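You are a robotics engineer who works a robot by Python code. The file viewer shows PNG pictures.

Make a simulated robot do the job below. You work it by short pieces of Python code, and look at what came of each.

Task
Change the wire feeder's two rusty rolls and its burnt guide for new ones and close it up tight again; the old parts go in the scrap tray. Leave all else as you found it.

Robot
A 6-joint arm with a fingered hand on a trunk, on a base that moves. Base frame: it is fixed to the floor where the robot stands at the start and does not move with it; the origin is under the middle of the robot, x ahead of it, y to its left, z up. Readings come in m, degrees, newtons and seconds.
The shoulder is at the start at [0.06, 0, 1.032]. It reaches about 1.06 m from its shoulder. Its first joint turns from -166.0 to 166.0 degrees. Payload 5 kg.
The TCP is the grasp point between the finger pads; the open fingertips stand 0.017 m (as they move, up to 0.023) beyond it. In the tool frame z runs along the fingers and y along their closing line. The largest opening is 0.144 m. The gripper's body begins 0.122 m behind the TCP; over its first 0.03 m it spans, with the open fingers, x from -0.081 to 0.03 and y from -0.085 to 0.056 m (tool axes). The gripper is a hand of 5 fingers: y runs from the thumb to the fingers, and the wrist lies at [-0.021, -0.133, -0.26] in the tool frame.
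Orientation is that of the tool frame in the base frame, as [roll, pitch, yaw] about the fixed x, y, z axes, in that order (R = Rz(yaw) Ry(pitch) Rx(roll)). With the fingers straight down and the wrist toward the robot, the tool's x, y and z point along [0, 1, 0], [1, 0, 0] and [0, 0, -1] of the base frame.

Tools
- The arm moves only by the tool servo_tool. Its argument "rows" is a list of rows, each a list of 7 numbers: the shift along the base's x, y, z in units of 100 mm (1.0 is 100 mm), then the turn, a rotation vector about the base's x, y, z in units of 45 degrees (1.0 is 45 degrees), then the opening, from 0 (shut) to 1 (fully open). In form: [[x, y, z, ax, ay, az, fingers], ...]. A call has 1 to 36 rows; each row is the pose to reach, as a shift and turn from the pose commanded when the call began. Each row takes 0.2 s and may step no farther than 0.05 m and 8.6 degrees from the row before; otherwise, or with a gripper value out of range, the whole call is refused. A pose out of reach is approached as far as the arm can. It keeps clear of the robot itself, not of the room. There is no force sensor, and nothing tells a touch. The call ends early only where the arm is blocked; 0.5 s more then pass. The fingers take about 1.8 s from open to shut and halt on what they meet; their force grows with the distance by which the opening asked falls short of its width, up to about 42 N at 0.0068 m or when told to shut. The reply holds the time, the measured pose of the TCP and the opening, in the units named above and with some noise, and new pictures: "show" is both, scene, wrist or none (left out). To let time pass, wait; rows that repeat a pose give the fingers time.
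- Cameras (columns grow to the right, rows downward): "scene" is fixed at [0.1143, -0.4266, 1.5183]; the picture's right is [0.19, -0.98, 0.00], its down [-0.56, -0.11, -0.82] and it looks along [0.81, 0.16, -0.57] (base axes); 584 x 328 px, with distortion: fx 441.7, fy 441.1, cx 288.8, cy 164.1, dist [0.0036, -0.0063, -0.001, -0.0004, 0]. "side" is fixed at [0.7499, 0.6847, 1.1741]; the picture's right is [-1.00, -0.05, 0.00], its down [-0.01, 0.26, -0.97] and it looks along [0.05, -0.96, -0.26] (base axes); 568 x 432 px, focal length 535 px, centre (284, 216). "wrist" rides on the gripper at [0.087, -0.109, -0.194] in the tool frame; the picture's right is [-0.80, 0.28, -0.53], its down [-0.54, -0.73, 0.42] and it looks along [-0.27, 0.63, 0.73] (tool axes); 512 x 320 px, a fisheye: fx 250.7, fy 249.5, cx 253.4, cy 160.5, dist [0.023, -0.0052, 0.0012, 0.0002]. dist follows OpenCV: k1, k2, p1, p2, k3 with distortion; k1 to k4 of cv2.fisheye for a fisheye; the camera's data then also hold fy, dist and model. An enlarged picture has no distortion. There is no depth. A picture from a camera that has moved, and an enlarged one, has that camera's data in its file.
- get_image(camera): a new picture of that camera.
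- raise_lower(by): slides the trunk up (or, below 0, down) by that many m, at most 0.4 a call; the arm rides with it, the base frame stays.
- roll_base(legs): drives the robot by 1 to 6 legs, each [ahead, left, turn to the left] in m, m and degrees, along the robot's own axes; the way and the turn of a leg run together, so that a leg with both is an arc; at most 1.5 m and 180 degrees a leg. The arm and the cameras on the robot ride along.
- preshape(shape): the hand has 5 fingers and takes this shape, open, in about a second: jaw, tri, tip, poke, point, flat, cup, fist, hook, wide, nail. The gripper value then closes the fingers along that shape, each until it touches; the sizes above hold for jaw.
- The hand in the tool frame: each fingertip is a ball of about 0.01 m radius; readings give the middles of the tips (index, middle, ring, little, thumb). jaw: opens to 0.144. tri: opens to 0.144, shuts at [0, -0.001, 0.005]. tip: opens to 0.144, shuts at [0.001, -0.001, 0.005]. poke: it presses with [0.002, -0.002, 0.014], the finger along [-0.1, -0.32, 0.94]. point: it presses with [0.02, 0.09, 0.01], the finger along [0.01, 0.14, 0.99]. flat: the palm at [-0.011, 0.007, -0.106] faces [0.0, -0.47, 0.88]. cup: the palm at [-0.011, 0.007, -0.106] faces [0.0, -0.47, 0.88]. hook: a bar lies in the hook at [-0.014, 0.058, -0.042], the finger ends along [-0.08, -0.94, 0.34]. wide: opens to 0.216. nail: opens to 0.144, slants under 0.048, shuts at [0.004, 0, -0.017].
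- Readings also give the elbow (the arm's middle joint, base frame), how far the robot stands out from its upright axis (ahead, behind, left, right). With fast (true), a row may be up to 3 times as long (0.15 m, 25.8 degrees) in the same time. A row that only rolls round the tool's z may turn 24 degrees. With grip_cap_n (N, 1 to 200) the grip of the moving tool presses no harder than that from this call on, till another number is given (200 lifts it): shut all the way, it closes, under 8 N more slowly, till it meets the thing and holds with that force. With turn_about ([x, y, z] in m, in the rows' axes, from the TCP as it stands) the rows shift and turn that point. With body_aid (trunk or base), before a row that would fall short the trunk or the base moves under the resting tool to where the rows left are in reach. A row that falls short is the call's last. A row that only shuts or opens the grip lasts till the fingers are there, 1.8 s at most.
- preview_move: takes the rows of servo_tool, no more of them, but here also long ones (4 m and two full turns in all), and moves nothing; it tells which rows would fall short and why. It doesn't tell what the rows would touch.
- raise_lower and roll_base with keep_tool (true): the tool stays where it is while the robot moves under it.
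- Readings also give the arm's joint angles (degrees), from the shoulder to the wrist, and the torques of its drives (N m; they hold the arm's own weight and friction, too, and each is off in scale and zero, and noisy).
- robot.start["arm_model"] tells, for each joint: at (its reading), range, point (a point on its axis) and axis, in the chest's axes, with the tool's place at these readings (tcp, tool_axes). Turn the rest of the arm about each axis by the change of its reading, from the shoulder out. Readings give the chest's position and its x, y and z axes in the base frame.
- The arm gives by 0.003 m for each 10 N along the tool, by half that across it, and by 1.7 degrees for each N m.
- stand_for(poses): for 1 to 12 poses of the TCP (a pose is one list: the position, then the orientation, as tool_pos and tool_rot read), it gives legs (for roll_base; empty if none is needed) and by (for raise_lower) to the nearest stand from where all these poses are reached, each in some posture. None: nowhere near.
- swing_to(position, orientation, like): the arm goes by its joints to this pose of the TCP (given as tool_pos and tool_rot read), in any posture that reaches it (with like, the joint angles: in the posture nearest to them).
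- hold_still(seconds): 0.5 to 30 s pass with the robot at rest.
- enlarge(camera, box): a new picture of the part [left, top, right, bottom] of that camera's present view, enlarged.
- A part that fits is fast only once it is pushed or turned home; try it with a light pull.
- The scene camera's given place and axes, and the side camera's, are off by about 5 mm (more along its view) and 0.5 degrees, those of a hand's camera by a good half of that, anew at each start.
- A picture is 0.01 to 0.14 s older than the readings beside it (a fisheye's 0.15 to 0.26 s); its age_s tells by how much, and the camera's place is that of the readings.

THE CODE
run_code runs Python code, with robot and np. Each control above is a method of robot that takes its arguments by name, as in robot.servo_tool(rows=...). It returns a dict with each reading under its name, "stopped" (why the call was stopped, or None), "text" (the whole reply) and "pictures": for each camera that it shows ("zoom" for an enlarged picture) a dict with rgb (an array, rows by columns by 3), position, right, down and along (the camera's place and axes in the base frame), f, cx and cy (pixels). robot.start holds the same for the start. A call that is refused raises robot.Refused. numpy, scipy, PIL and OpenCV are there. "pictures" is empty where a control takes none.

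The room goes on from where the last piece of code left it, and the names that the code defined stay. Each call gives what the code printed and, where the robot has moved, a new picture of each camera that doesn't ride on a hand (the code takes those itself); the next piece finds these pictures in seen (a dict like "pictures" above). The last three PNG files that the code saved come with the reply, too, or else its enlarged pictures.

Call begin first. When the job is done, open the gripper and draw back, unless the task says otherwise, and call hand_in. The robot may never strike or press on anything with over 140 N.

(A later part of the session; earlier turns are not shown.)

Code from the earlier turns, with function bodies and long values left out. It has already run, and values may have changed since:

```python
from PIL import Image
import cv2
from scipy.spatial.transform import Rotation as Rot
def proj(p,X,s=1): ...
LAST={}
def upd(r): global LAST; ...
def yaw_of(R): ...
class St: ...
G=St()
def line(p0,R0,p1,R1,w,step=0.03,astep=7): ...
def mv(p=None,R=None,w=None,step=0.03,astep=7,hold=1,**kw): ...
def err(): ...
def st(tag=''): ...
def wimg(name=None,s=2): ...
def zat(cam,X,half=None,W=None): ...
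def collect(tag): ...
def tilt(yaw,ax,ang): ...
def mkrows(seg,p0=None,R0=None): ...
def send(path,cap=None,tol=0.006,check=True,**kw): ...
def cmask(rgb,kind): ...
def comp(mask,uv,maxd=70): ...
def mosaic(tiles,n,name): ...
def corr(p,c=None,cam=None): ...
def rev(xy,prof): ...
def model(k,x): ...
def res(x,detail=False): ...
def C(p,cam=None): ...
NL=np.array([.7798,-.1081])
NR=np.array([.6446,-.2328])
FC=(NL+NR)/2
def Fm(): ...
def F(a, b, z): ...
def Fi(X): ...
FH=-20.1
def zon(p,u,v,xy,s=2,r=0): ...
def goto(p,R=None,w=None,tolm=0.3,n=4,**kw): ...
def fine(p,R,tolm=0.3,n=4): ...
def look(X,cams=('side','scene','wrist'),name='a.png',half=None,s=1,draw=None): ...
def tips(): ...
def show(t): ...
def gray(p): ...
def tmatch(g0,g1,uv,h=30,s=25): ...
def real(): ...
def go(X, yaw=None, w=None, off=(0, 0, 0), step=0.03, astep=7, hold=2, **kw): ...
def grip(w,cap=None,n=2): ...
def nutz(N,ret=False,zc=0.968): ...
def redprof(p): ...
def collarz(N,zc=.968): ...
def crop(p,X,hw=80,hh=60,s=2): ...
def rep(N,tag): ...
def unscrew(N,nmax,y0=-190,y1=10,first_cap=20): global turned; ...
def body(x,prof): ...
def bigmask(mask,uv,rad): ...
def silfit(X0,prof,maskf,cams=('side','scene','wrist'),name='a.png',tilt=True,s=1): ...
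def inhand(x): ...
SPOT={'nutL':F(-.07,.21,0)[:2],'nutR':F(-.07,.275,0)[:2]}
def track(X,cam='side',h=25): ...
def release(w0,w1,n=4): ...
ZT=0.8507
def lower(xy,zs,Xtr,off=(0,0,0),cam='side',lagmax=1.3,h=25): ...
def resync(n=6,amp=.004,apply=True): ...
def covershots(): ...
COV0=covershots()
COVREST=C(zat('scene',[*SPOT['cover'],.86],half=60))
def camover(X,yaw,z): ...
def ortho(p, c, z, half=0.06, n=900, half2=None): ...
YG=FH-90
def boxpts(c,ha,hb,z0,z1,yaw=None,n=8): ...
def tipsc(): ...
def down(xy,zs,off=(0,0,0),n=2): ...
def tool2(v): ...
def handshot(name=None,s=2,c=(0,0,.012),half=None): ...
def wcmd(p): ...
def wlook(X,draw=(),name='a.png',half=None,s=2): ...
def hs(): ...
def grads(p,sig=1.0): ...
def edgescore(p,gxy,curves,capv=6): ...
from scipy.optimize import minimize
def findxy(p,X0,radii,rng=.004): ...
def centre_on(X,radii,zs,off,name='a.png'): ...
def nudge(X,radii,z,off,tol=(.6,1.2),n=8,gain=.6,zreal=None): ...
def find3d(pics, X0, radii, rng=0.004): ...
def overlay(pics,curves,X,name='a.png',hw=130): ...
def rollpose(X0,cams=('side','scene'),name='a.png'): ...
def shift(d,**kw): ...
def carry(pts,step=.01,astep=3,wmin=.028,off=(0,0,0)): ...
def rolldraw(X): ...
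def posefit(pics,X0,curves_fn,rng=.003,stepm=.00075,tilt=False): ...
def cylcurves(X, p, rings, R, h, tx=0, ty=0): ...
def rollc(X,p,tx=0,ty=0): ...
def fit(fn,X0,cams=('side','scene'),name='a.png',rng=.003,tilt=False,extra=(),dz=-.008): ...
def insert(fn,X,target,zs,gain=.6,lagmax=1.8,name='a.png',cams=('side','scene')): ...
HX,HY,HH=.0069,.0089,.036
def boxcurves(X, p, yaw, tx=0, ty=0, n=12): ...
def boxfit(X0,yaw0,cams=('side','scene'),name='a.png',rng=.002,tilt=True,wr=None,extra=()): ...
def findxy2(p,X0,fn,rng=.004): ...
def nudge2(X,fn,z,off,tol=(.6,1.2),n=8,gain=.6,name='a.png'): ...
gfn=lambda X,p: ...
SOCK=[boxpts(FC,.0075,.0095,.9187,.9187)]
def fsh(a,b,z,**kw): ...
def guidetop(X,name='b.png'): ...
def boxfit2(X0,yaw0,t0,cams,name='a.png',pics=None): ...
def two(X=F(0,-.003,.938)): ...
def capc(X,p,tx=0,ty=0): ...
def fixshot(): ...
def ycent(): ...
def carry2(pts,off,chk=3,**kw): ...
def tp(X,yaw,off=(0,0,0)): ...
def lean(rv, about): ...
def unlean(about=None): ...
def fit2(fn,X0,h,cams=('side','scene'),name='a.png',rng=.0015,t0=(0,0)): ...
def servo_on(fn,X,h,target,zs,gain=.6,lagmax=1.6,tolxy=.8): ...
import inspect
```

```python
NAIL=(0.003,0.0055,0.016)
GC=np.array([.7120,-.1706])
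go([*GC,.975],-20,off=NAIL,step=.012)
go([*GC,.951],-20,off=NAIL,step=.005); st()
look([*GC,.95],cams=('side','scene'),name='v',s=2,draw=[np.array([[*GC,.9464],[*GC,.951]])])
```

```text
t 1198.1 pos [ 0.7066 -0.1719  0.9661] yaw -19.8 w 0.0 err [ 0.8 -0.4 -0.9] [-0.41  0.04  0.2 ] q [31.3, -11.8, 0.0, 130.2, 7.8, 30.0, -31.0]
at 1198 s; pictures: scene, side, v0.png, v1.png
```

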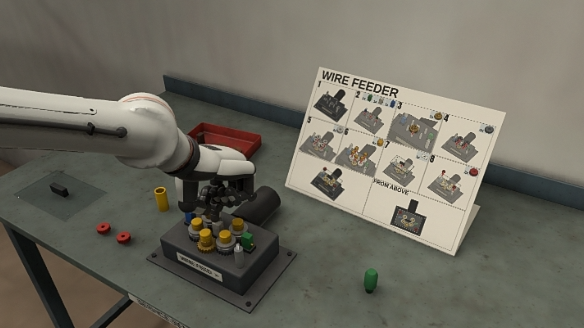

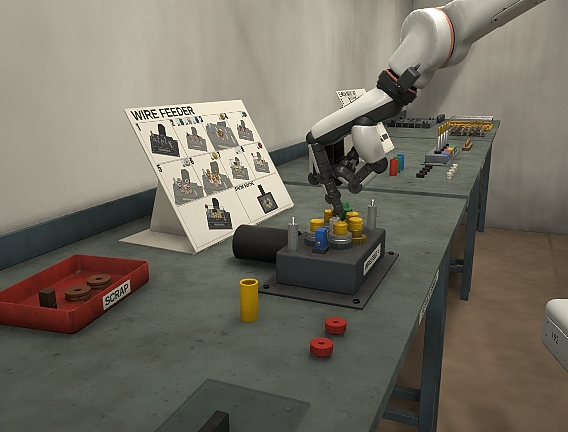

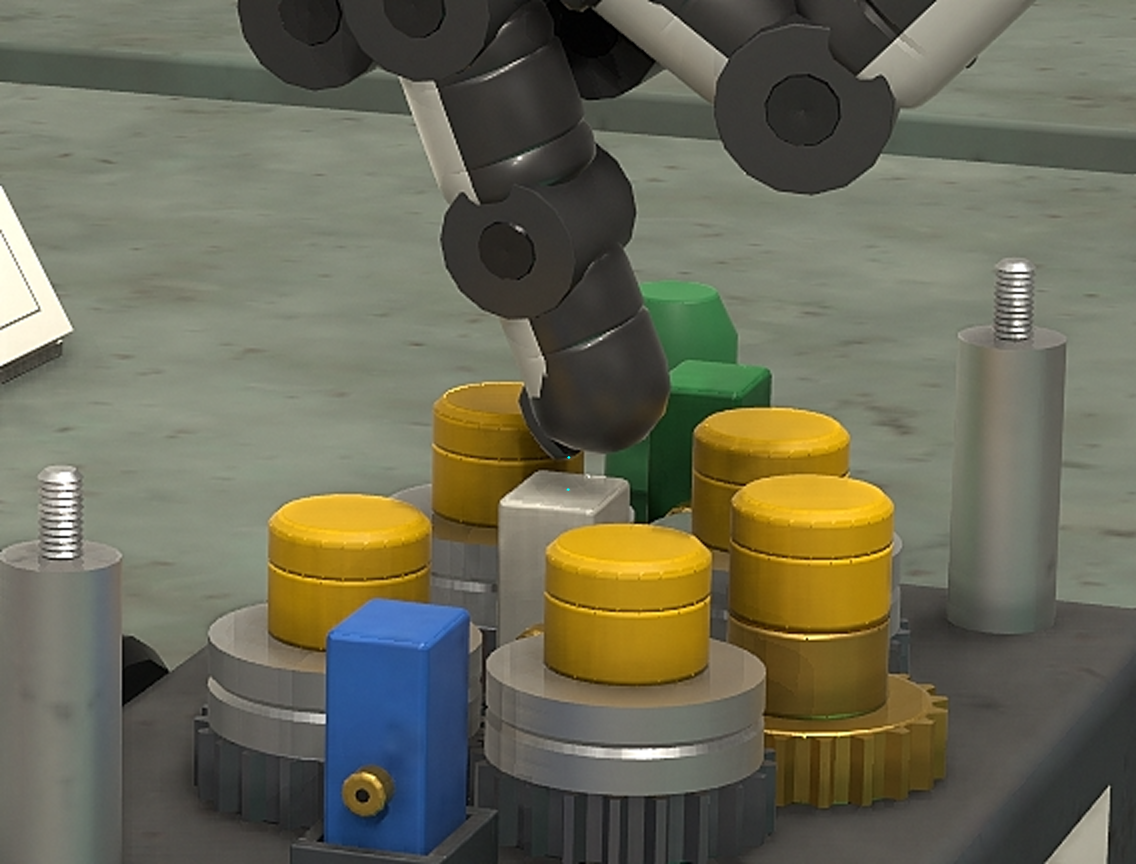

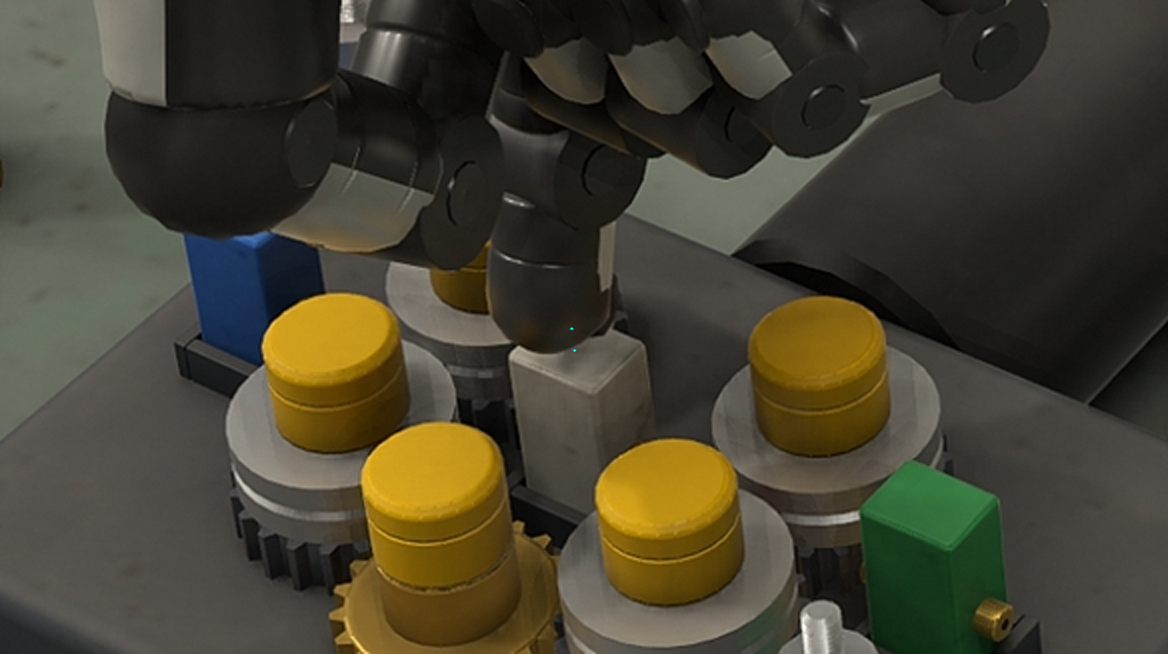

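```python
GC2=GC+np.array([.0008,-.0003])
for z in (.948,.946,.944,.9425):
    go([*GC2,z],-20,off=NAIL,step=.0015,tol=.012); print(z,err()[0].round(1),LAST['joint torques'])
look([*GC,.95],cams=('side','scene'),name='b.png')
go([*GC2,.950],-20,off=NAIL,step=.0015,tol=.012)
go([*GC2,1.03],-20,off=NAIL,step=.01); st()
r=boxfit(F(0,0,.9465),YG,tilt=False,name='a.png',rng=.0015); print(Fi(r[0]))
```

```text
0.948 [-0.2 -1.  -0.5] [-1.2, -13.93, 2.27, -16.54, 0.6, -1.6, -0.22]
0.946 [-1.  -0.1 -0.3] [-0.4, -12.43, 2.23, -15.61, 0.65, -1.3, -0.16]
0.944 [0.2 0.2 0.9] [-0.36, -10.41, 1.35, -14.22, 0.05, -1.03, -0.27]
0.9425 [-0.4  0.2  3.8] [-1.66, -9.58, 1.77, -13.65, 0.34, -1.15, -0.39]
 t 1206.1 pos [ 0.7078 -0.1711  1.0452] yaw -19.8 w 0.0 err [ 1.2  0.7 -0.8] [-0.38  0.14  0.2 ] q [31.2, -15.8, 0.0, 122.2, -0.5, 43.7, -29.3]
box top [ 0.7113 -0.1708  0.9465] bottom [ 0.7113 -0.1708  0.9105] yaw -113.3 tilt [0. 0.] score 158 in tool [ 2.6  4.1 99.5]
[-0.0007 -0.0006  0.9465]
at 1206 s; pictures: scene, side, b.png, a.png
```

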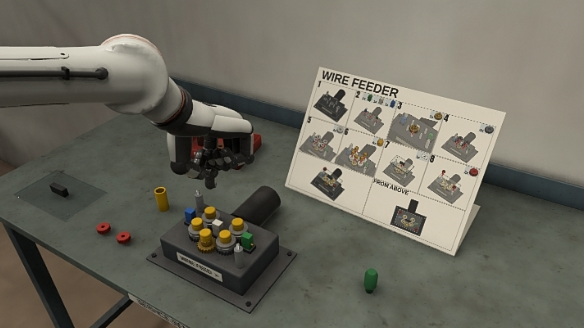

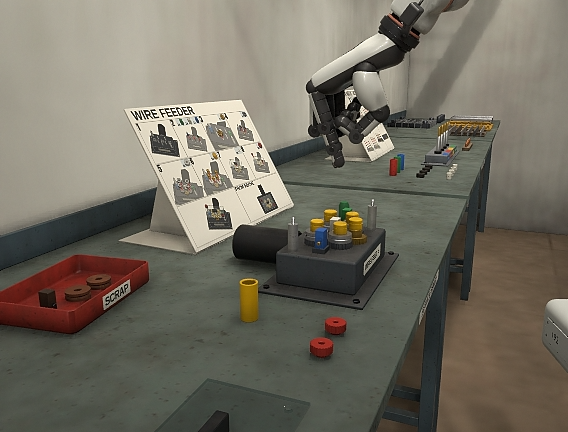

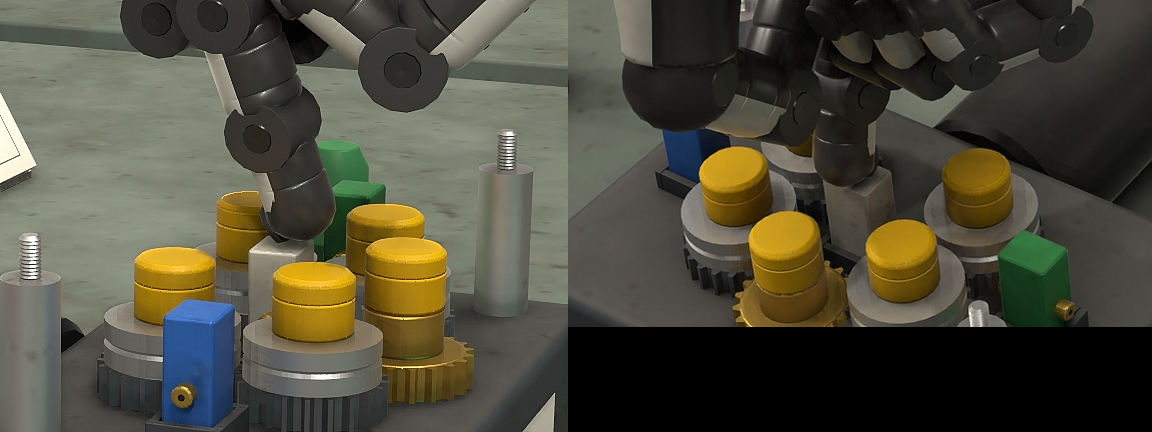

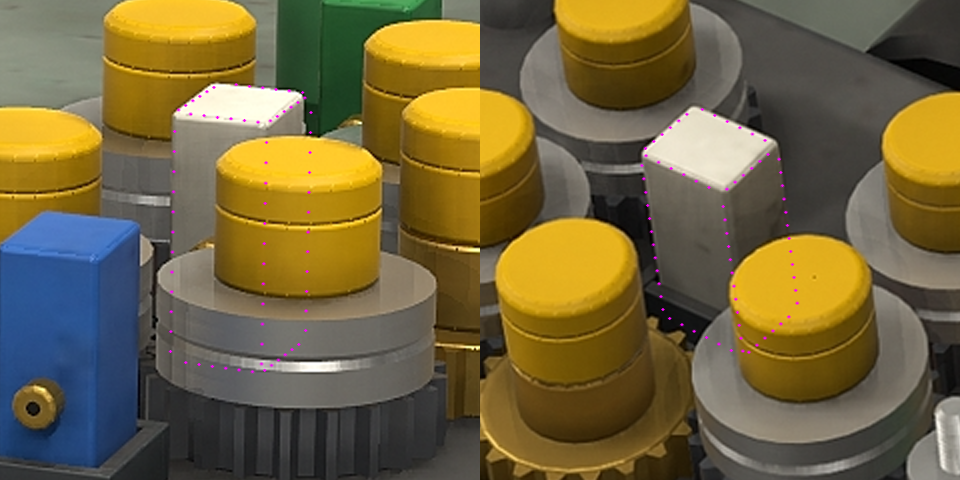

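```python
go([*FC[:2],1.08],FH,step=.02)
upd(robot.preshape(shape='tri')); G.w=LAST['grip_width']; print(G.w, SPOT, COVREST if not isinstance(COVREST,dict) else COVREST.keys(), COV0.keys())
grip(.04,cap=20)
CV=np.array(SPOT['cover'][:2])
go([*CV,1.06],FH,step=.03)
go([*CV,.96],FH,step=.02); st()
pics=look([*CV,.865],cams=('side','scene','wrist'),name='v',s=2,half={'side':.12,'scene':.13,'wrist':.13} if False else None)
```

```text
0.1358 {'nutL': array([0.7186, 0.0508]), 'nutR': array([0.741 , 0.1119]), 'cover': array([0.8409, 0.283 ]), 'cap1': array([0.8943, 0.109 ]), 'cap2': array([0.8239, 0.1348])} dict_keys(['position', 'right', 'down', 'along', 'f', 'cx', 'cy', 'age_s', 'rgb', 'cam', 'tool']) dict_keys(['sL', 'sR', 'cL', 'cR', 'cFL', 'cBR'])
 t 1216.3 pos [0.8394 0.282  0.9591] yaw -19.8 w 0.0401 err [-1.5 -1.  -0.9] [-0.21  0.29  0.3 ] q [-32.4, 13.8, 0.0, 102.2, -55.0, 55.1, 61.3]
at 1216 s; pictures: scene, side, v0.png, v1.png
```

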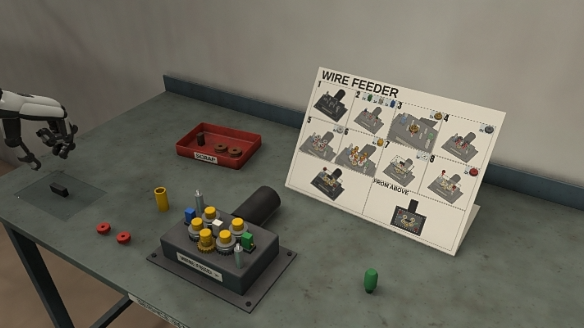

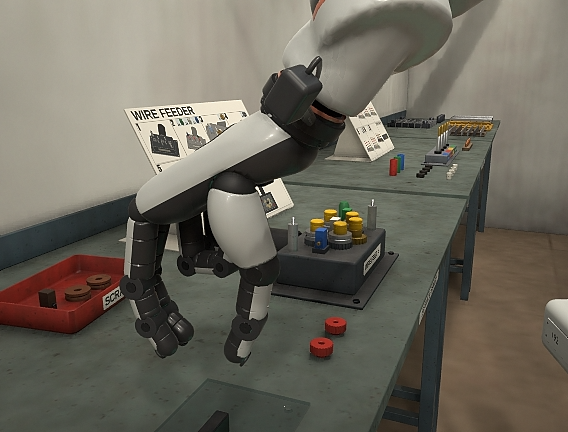

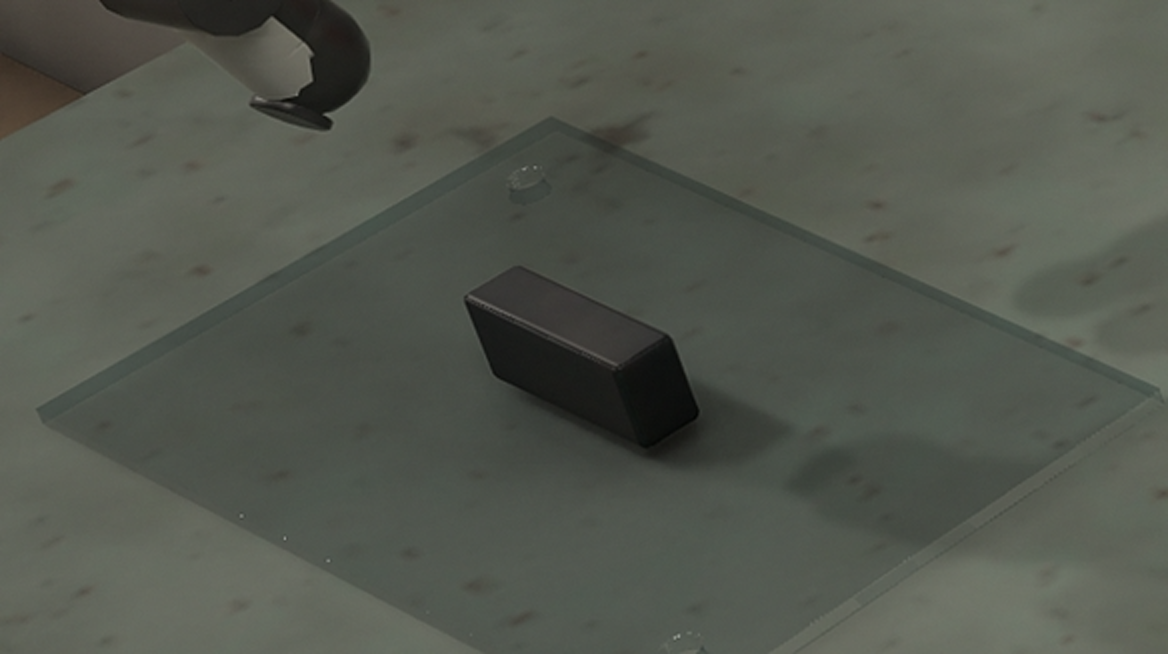

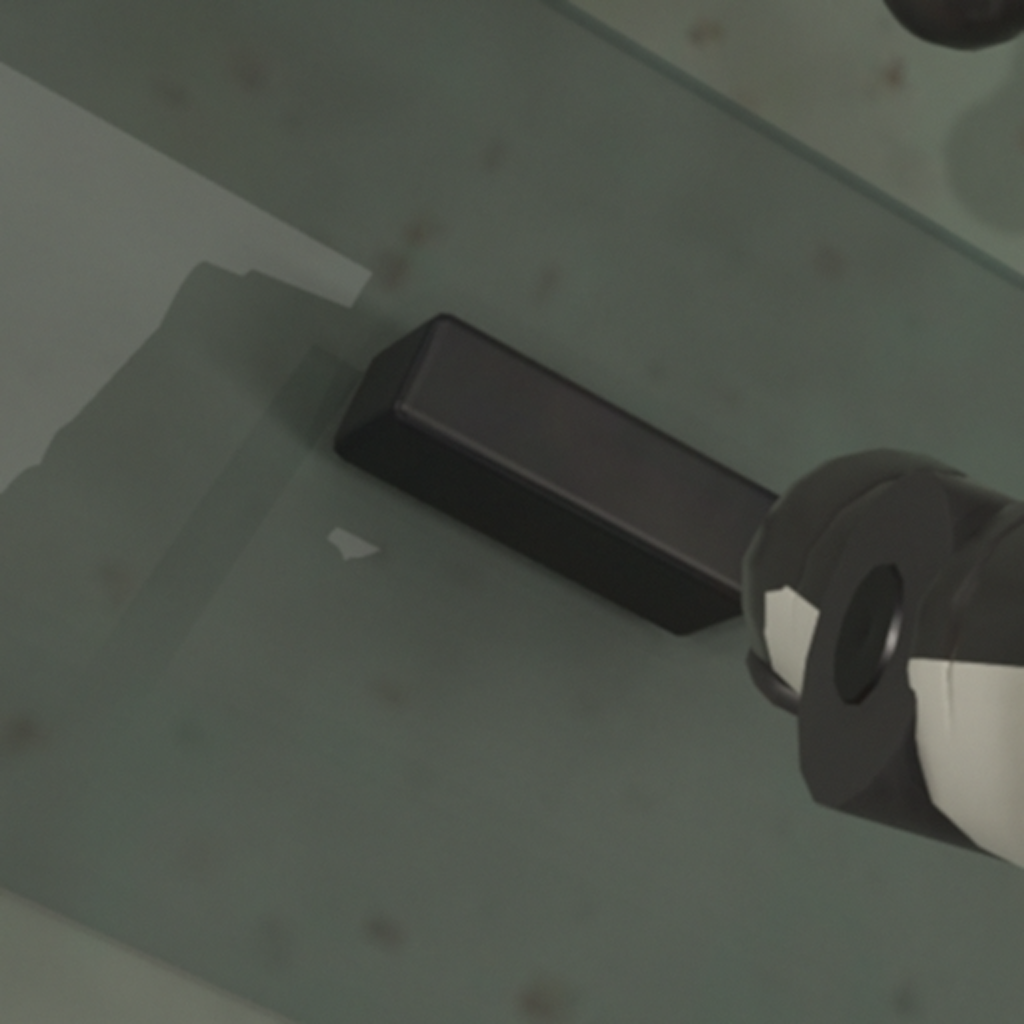

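```python
print(Fi([*NL[:2],0]),Fi([*NR[:2],0]))
HA,HB=.060,.098
def seg(a,b,n): return np.linspace(a,b,n)
def cov_local(view, dims=(HA,HB,.006,.024,.022), holes=((.042,.082),(-.042,-.082)), hr=.0038, parts='phc'):
    # origin: plate centre, top face. view: camera position in local axes
    ha,hb,ka,kb,kh=dims; out=[]
    def box(ha,hb,z0,z1,n,ins=.12,vert=True):
        cs=[np.array(c) for c in((-ha,-hb),(ha,-hb),(ha,hb),(-ha,hb))]; ns=[(0,-1),(1,0),(0,1),(-1,0)]
        vis=[np.dot(view[:2]-cs[i],ns[i])>0 for i in range(4)]
        o=[]
        for i in range(4):
            p,q=cs[i],cs[(i+1)%4]; p,q=p+(q-p)*ins,q+(p-q)*ins; m=max(6,int(np.linalg.norm(q-p)/n))
            o.append(seg(np.r_[p,z1],np.r_[q,z1],m))
            if vis[i]: o.append(seg(np.r_[p,z0],np.r_[q,z0],m))
            if vert and (vis[i] or vis[i-1]): o.append(seg(np.r_[cs[i],z0+.002],np.r_[cs[i],z1-.002],10))
        return o
    if 'p' in parts: out+=box(ha,hb,-.004,0,.003,.03,False)
    if 'h' in parts: out+=box(ka,kb,0,kh,.0015)
    if 'c' in parts:
        t=np.linspace(0,2*np.pi,16,endpoint=False)
        for h in holes: out.append(np.stack([h[0]+hr*np.cos(t),h[1]+hr*np.sin(t),0*t],1))
    return out
def covM(yaw,tx=0,ty=0):
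    return Rot.from_euler('z',yaw,degrees=True).as_matrix()@Rot.from_rotvec([tx,ty,0],degrees=True).as_matrix()
def covc(X,p,yaw,tx=0,ty=0,**k):
    M=covM(yaw,tx,ty); return [c@M.T+X for c in cov_local(M.T@(p['position']-X),**k)]
def showfit(pics,curves_fn,name,s=2):
    for i,p in enumerate(pics):
        im=cv2.resize(p['rgb'],None,fx=s,fy=s,interpolation=cv2.INTER_CUBIC)
        im=np.clip(im.astype(float)*1.35,0,255).astype(np.uint8)
        for D in curves_fn(p):
            for u,v in proj(p,D[::2],s):
                if abs(u)<5000 and abs(v)<5000: cv2.circle(im,(int(u*16),int(v*16)),14,(255,0,255),-1,cv2.LINE_AA,4)
        Image.fromarray(im).save(f'{name}{i}.png')
def covfit(pics,X0,yaw0,t0=(0,0),tilt=False,rng=.003,yr=2,capv=2.5,**k):
    gs=[grads(p,1.2) for p in pics]; X0=np.array(X0,float); t0=np.array(t0,float)
    def f(d):
        t=t0+(d[4:6] if len(d)>4 else 0)
        return -sum(edgescore(p,g,covc(X0+np.array(d[:3])/1000,p,yaw0+d[3],*t,**k),capv=capv) for p,g in zip(pics,gs))
    gr=np.arange(-rng,rng+1e-9,.001)*1000
    cand=sorted((f(np.array((a,b,0,y))),a,b,0,y) for a in gr for b in gr for y in np.arange(-yr,yr+.01,.5))[:4]
    best=None
    for c in cand:
        x0=np.array(list(c[1:])+([0,0] if tilt else []),float); n=len(x0)
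        o=minimize(f,x0,method='Nelder-Mead',options=dict(xatol=.02,fatol=.02,initial_simplex=x0+np.vstack([np.zeros(n),np.diag([.5]*3+[.4]*(n-3))])))
        if best is None or o.fun<best.fun: best=o
    d=best.x; return X0+d[:3]/1000,yaw0+d[3],t0+(d[4:6] if tilt else 0),-best.fun
Xc=np.array([*CV,ZT+.004])
pics=[C(zat('scene',Xc,half=60)),C(zat('side',Xc+[0,-.08,0],half=110)),wcmd(C(zat('wrist',Xc,half=120)))]
Xc,yc,tc,s=covfit(pics,Xc,FH,rng=.005); print(Xc,yc,tc,s)
showfit(pics,lambda p:covc(Xc,p,yc),'v')
```

```text
[0.0421 0.0818 0.    ] [-0.0421 -0.0818  0.    ]
[0.8408 0.2829 0.8545] -20.045455219196402 [0. 0.] 701.2386051664114
at 1216 s; pictures: v0.png, v1.png, v2.png
```

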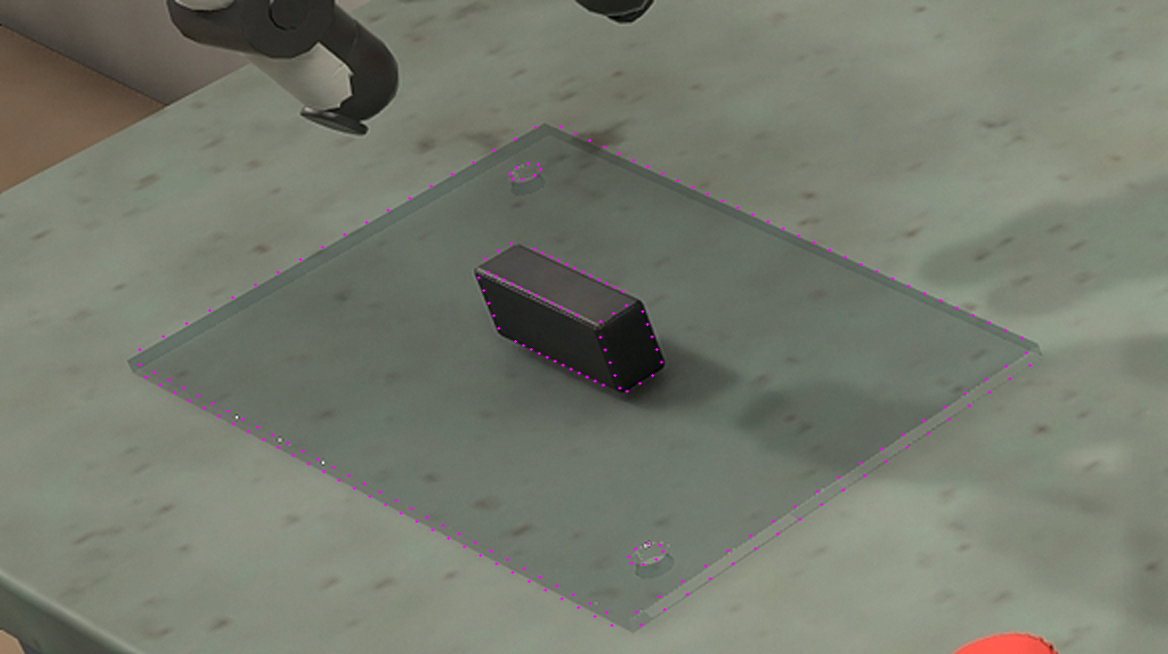

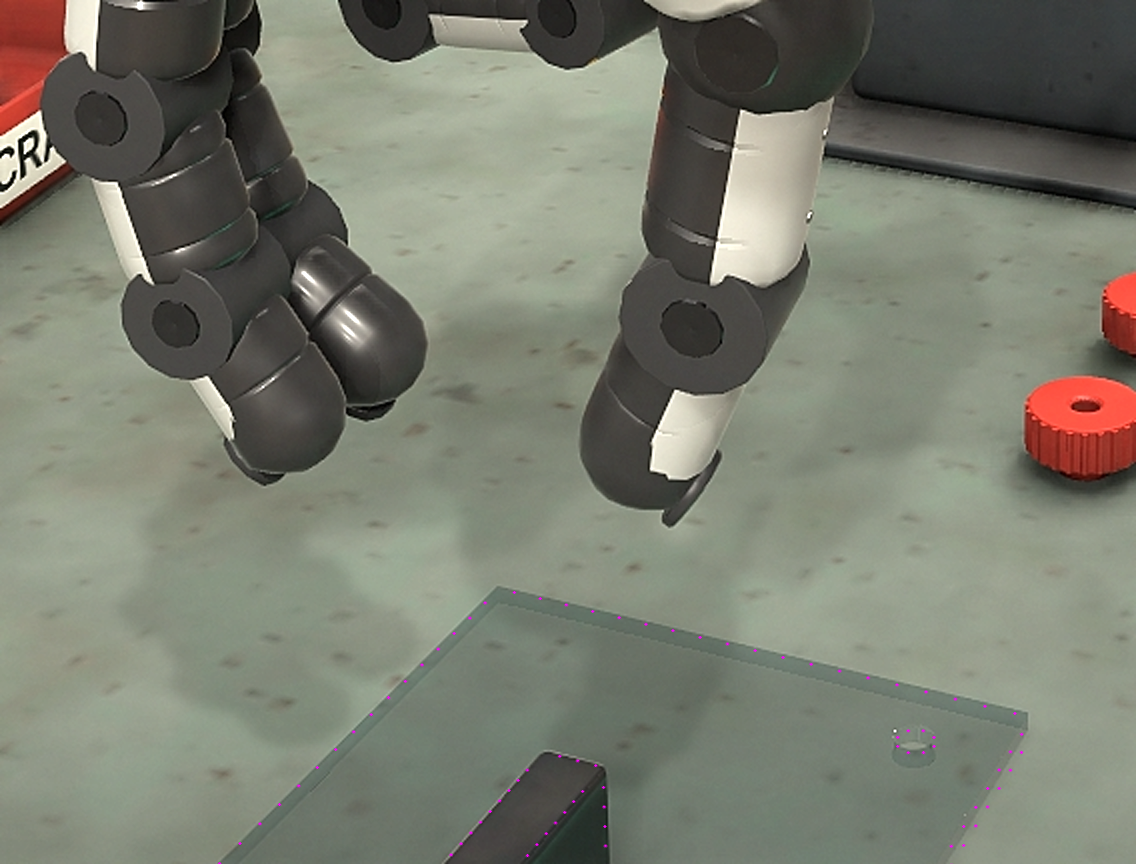

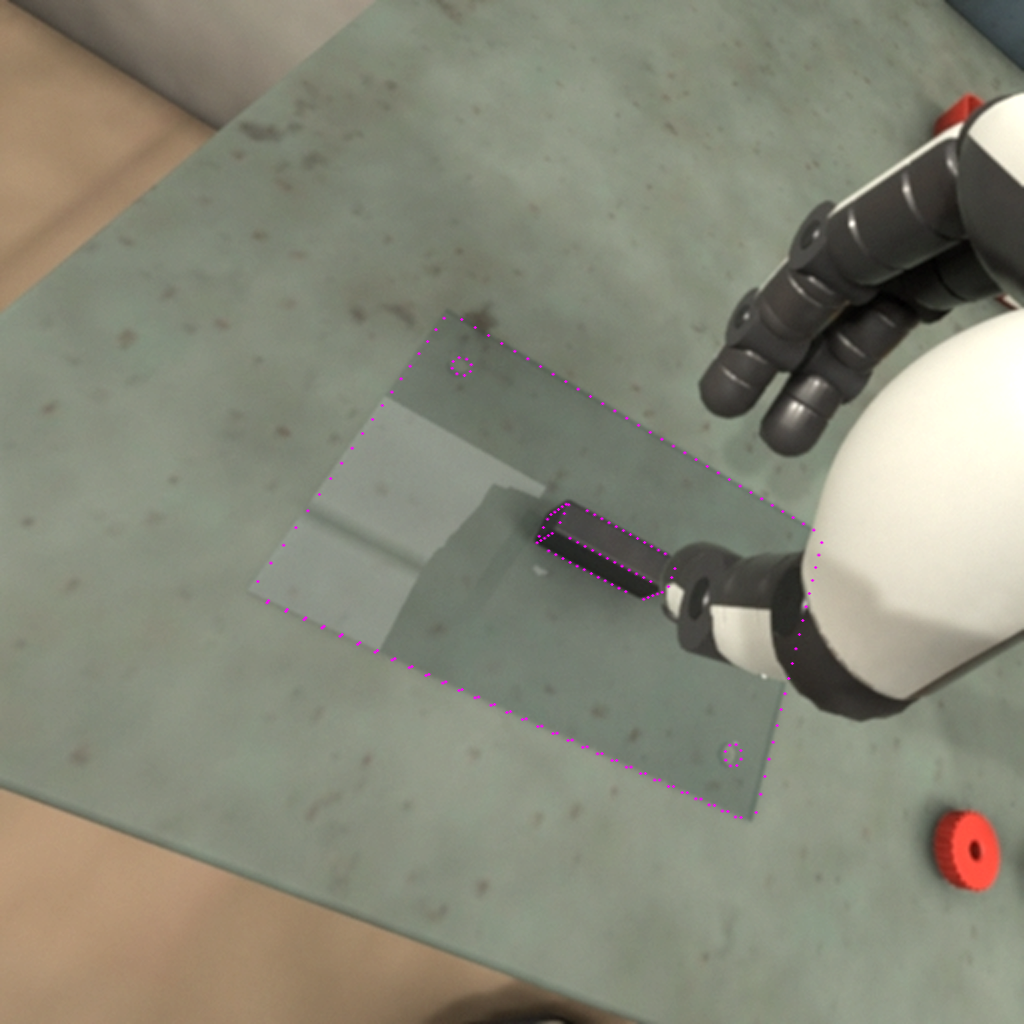

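```python
COVB=(Xc.copy(),yc)
grip(.030); print(LAST['fingertips'])
go([*Xc[:2],.905],FH,step=.015); resync(6,.003)
go([*Xc[:2],.885],FH,step=.005)
down(Xc,[.878,.8745])
pics=[C(zat('scene',Xc+[0,0,.02])),wcmd(C(zat('wrist',Xc+[0,0,.02])))]
showfit(pics,lambda p:covc(Xc,p,yc),'v'); print(tipsc())
```

```text
[[0.0123, 0.0242, 0.0062], [-0.0128, 0.0253, 0.0063], [-0.0359, -0.0096, -0.0777], [-0.0523, -0.0114, -0.0875], [-0.0001, -0.0263, 0.0052]]
resync mean [ 0.32 -0.41  0.05] sd [0.73 0.86 0.26] rot [-0.23  0.24  0.27]
0.8780 err [1.1 0.3 1.3] w 0.028 tq [-1.0, -24.42, 1.94, -14.69, -1.43, -0.49, -0.21] [0.0123, 0.0242, 0.0062] [-0.0001, -0.0263, 0.0052]
0.8745 err [-0.7  0.5  0.6] w 0.028 tq [-0.64, -24.16, 2.3, -15.2, -1.35, -0.34, -0.19] [0.0123, 0.0242, 0.0062] [-0.0001, -0.0263, 0.0052]
[[0.8678 0.2862 0.8683]
 [0.8161 0.2919 0.8693]]
at 1226 s; pictures: scene, side, v0.png, v1.png
```

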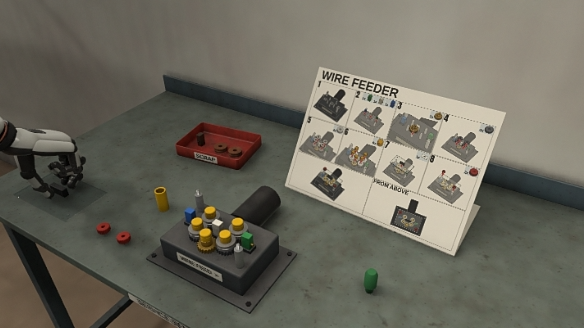

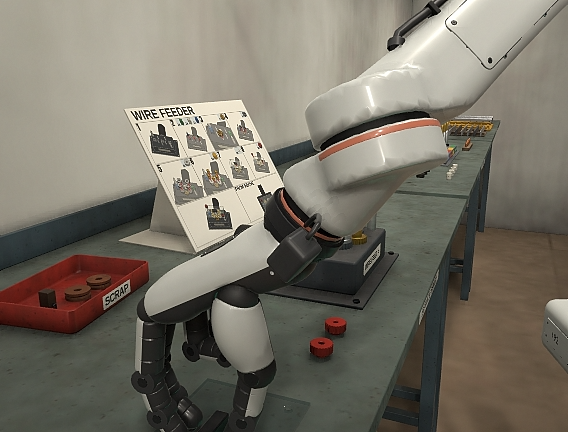

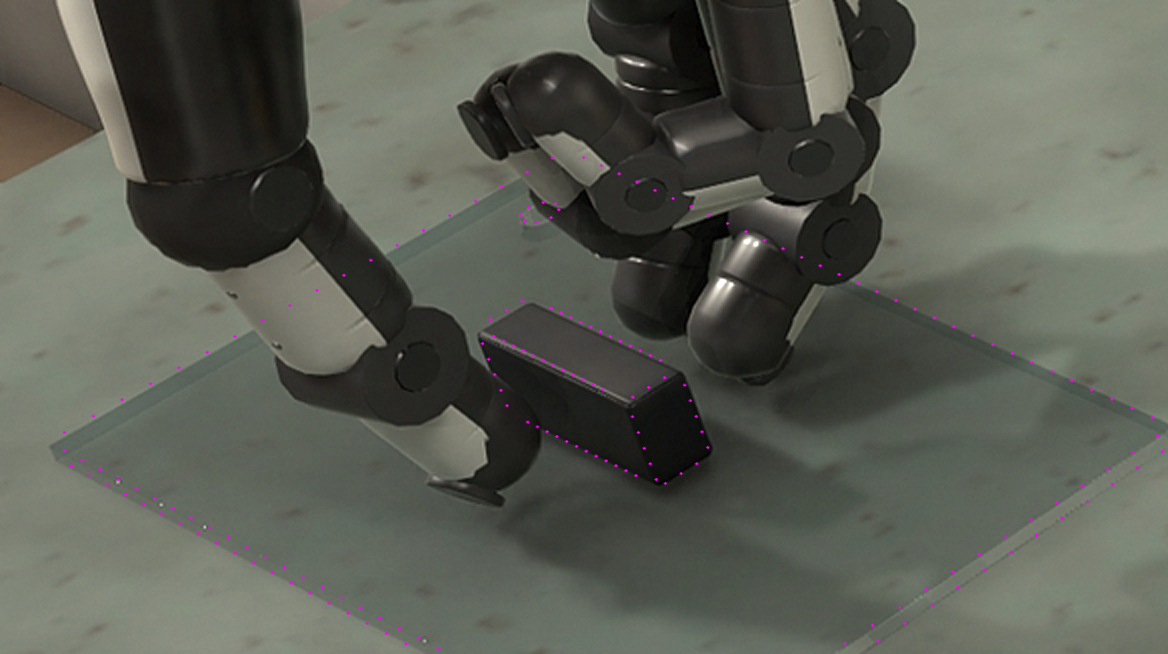

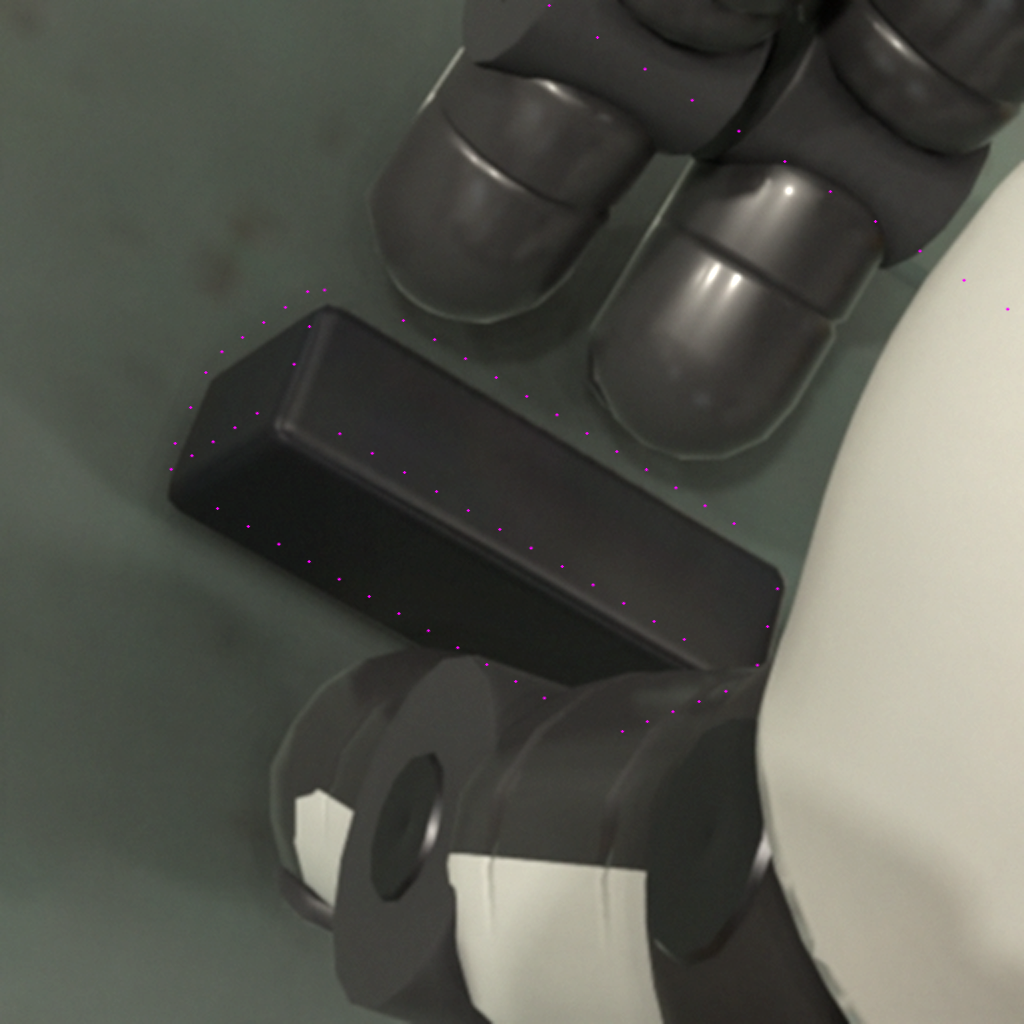

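```python
shift([-.0005,0,0])
print(grip(0,cap=25,n=3),LAST['fingertips'])
shift([0,0,.015],step=.003); st()
def covpics(X,cams=('scene','side','wrist'),halves={'scene':70,'side':110,'wrist':140}):
    out=[]
    for c in cams:
        p=zat(c,X,half=halves[c])
        if p is not None: out.append(C(p))
    return out
pics=covpics(Xc+[0,0,.015],('scene','wrist'))
Xh,yh,th,s=covfit(pics,Xc+[0,0,.015],yc,tilt=True,rng=.002,yr=1); print(Xh,yh,th,s)
showfit(pics,lambda p:covc(Xh,p,yh,*th),'v')
```

```text
0.0098 [[0.0122, 0.0135, 0.0047], [-0.012, 0.0153, 0.0052], [-0.0358, -0.0095, -0.089], [-0.0516, -0.0093, -0.0966], [0.0003, -0.0151, 0.0037]]
 t 1230.3 pos [0.8394 0.2824 0.8886] yaw -20.4 w 0.0098 err [-0.9 -0.5 -0.9] [-0.2  -0.25 -0.3 ] q [-32.7, 18.6, 0.0, 106.7, -60.2, 47.6, 74.0]
[0.8411 0.2816 0.8696] -20.985425493147478 [ 0.312  -0.1756] 478.39888666634704
at 1230 s; pictures: scene, side, v0.png, v1.png
```

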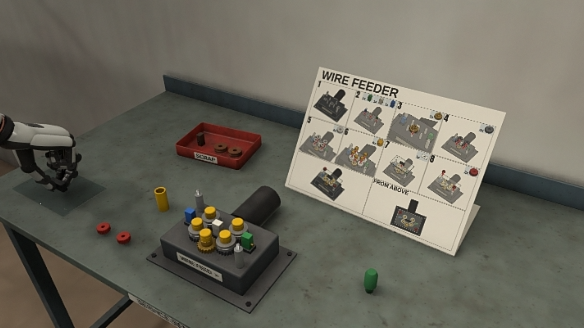

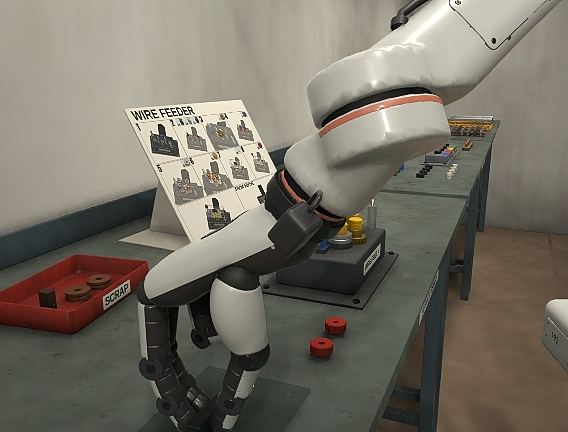

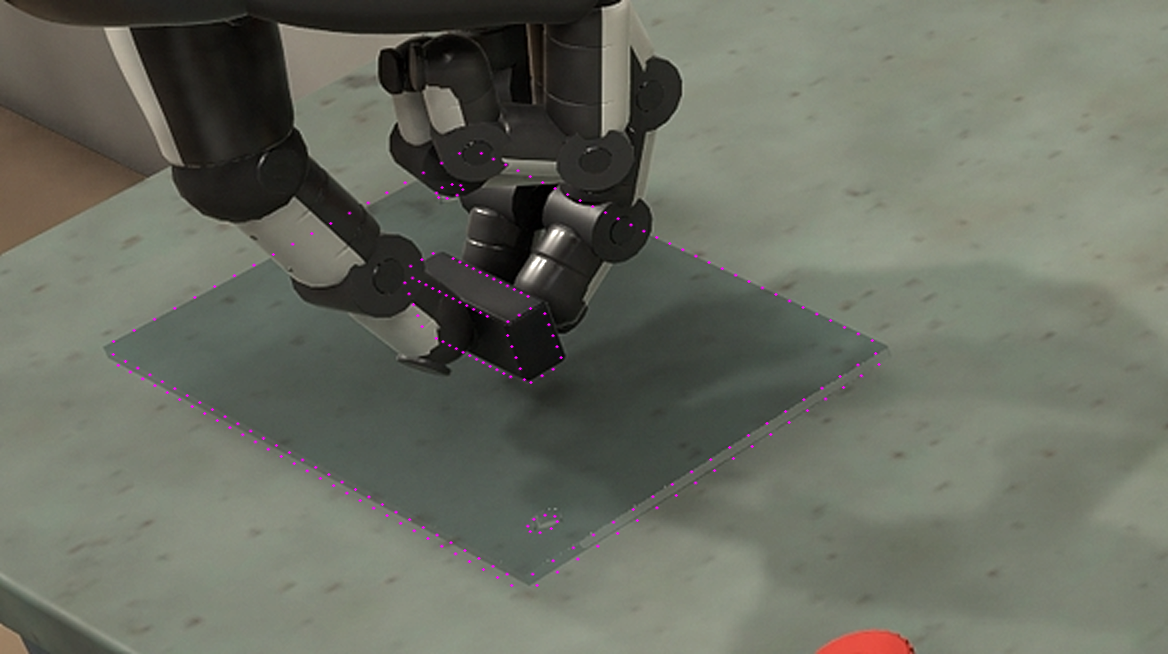

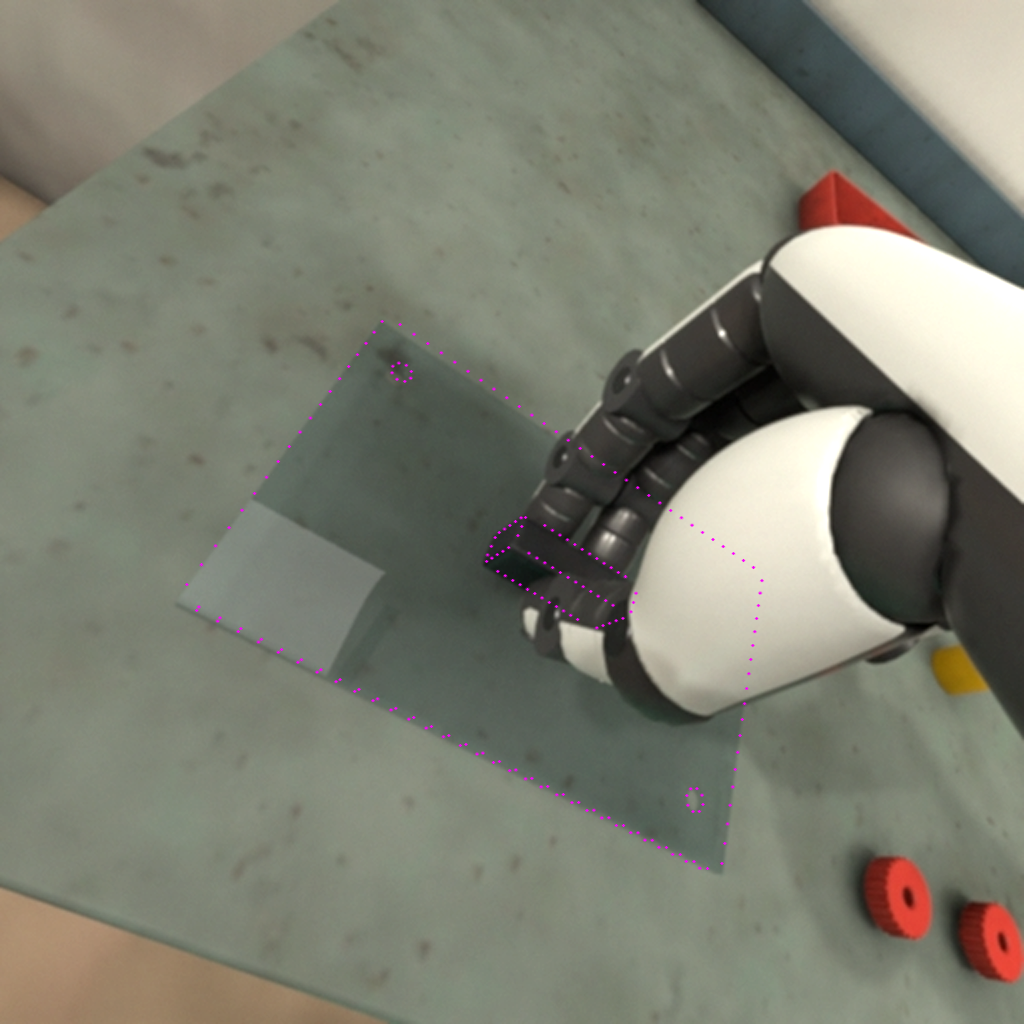

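```python
COFF=G.R.T@(Xh-G.p); print('in tool',COFF)
carry([([*G.p[:2],1.04],FH),([*F(0,.2,0)[:2],1.04],FH),([*FC[:2],1.04],FH),([*FC[:2],1.005],FH+.9)],step=.012,wmin=.007)
upd(robot.hold_still(seconds=.5)); st()
Xg=G.p+G.R@COFF
pics=covpics(Xg,halves={'scene':80,'side':75,'wrist':140})
Xh,yh,th,s=covfit(pics,Xg,FH,tilt=True,rng=.003,yr=1.5); print(Xh,Fi(Xh),yh,th,s)
showfit(pics,lambda p:covc(Xh,p,yh,*th),'v')
```

```text
in tool [-0.001   0.0012  0.0199]
w 0.009; w 0.0089; w 0.009; w 0.009; 
 t 1244.6 pos [ 0.7116 -0.1704  1.0044] yaw -19.5 w 0.009 err [-0.6  0.  -0.6] [-0.03 -0.09 -0.3 ] q [31.0, -13.4, 0.0, 125.8, 3.8, 37.0, -30.2]
[ 0.7118 -0.1705  0.9857] [-0.0003 -0.0001  0.9857] -20.29919085637439 [-0.2578  1.2326] 686.1019011345692
at 1245 s; pictures: scene, side, v0.png, v1.png, v2.png
```

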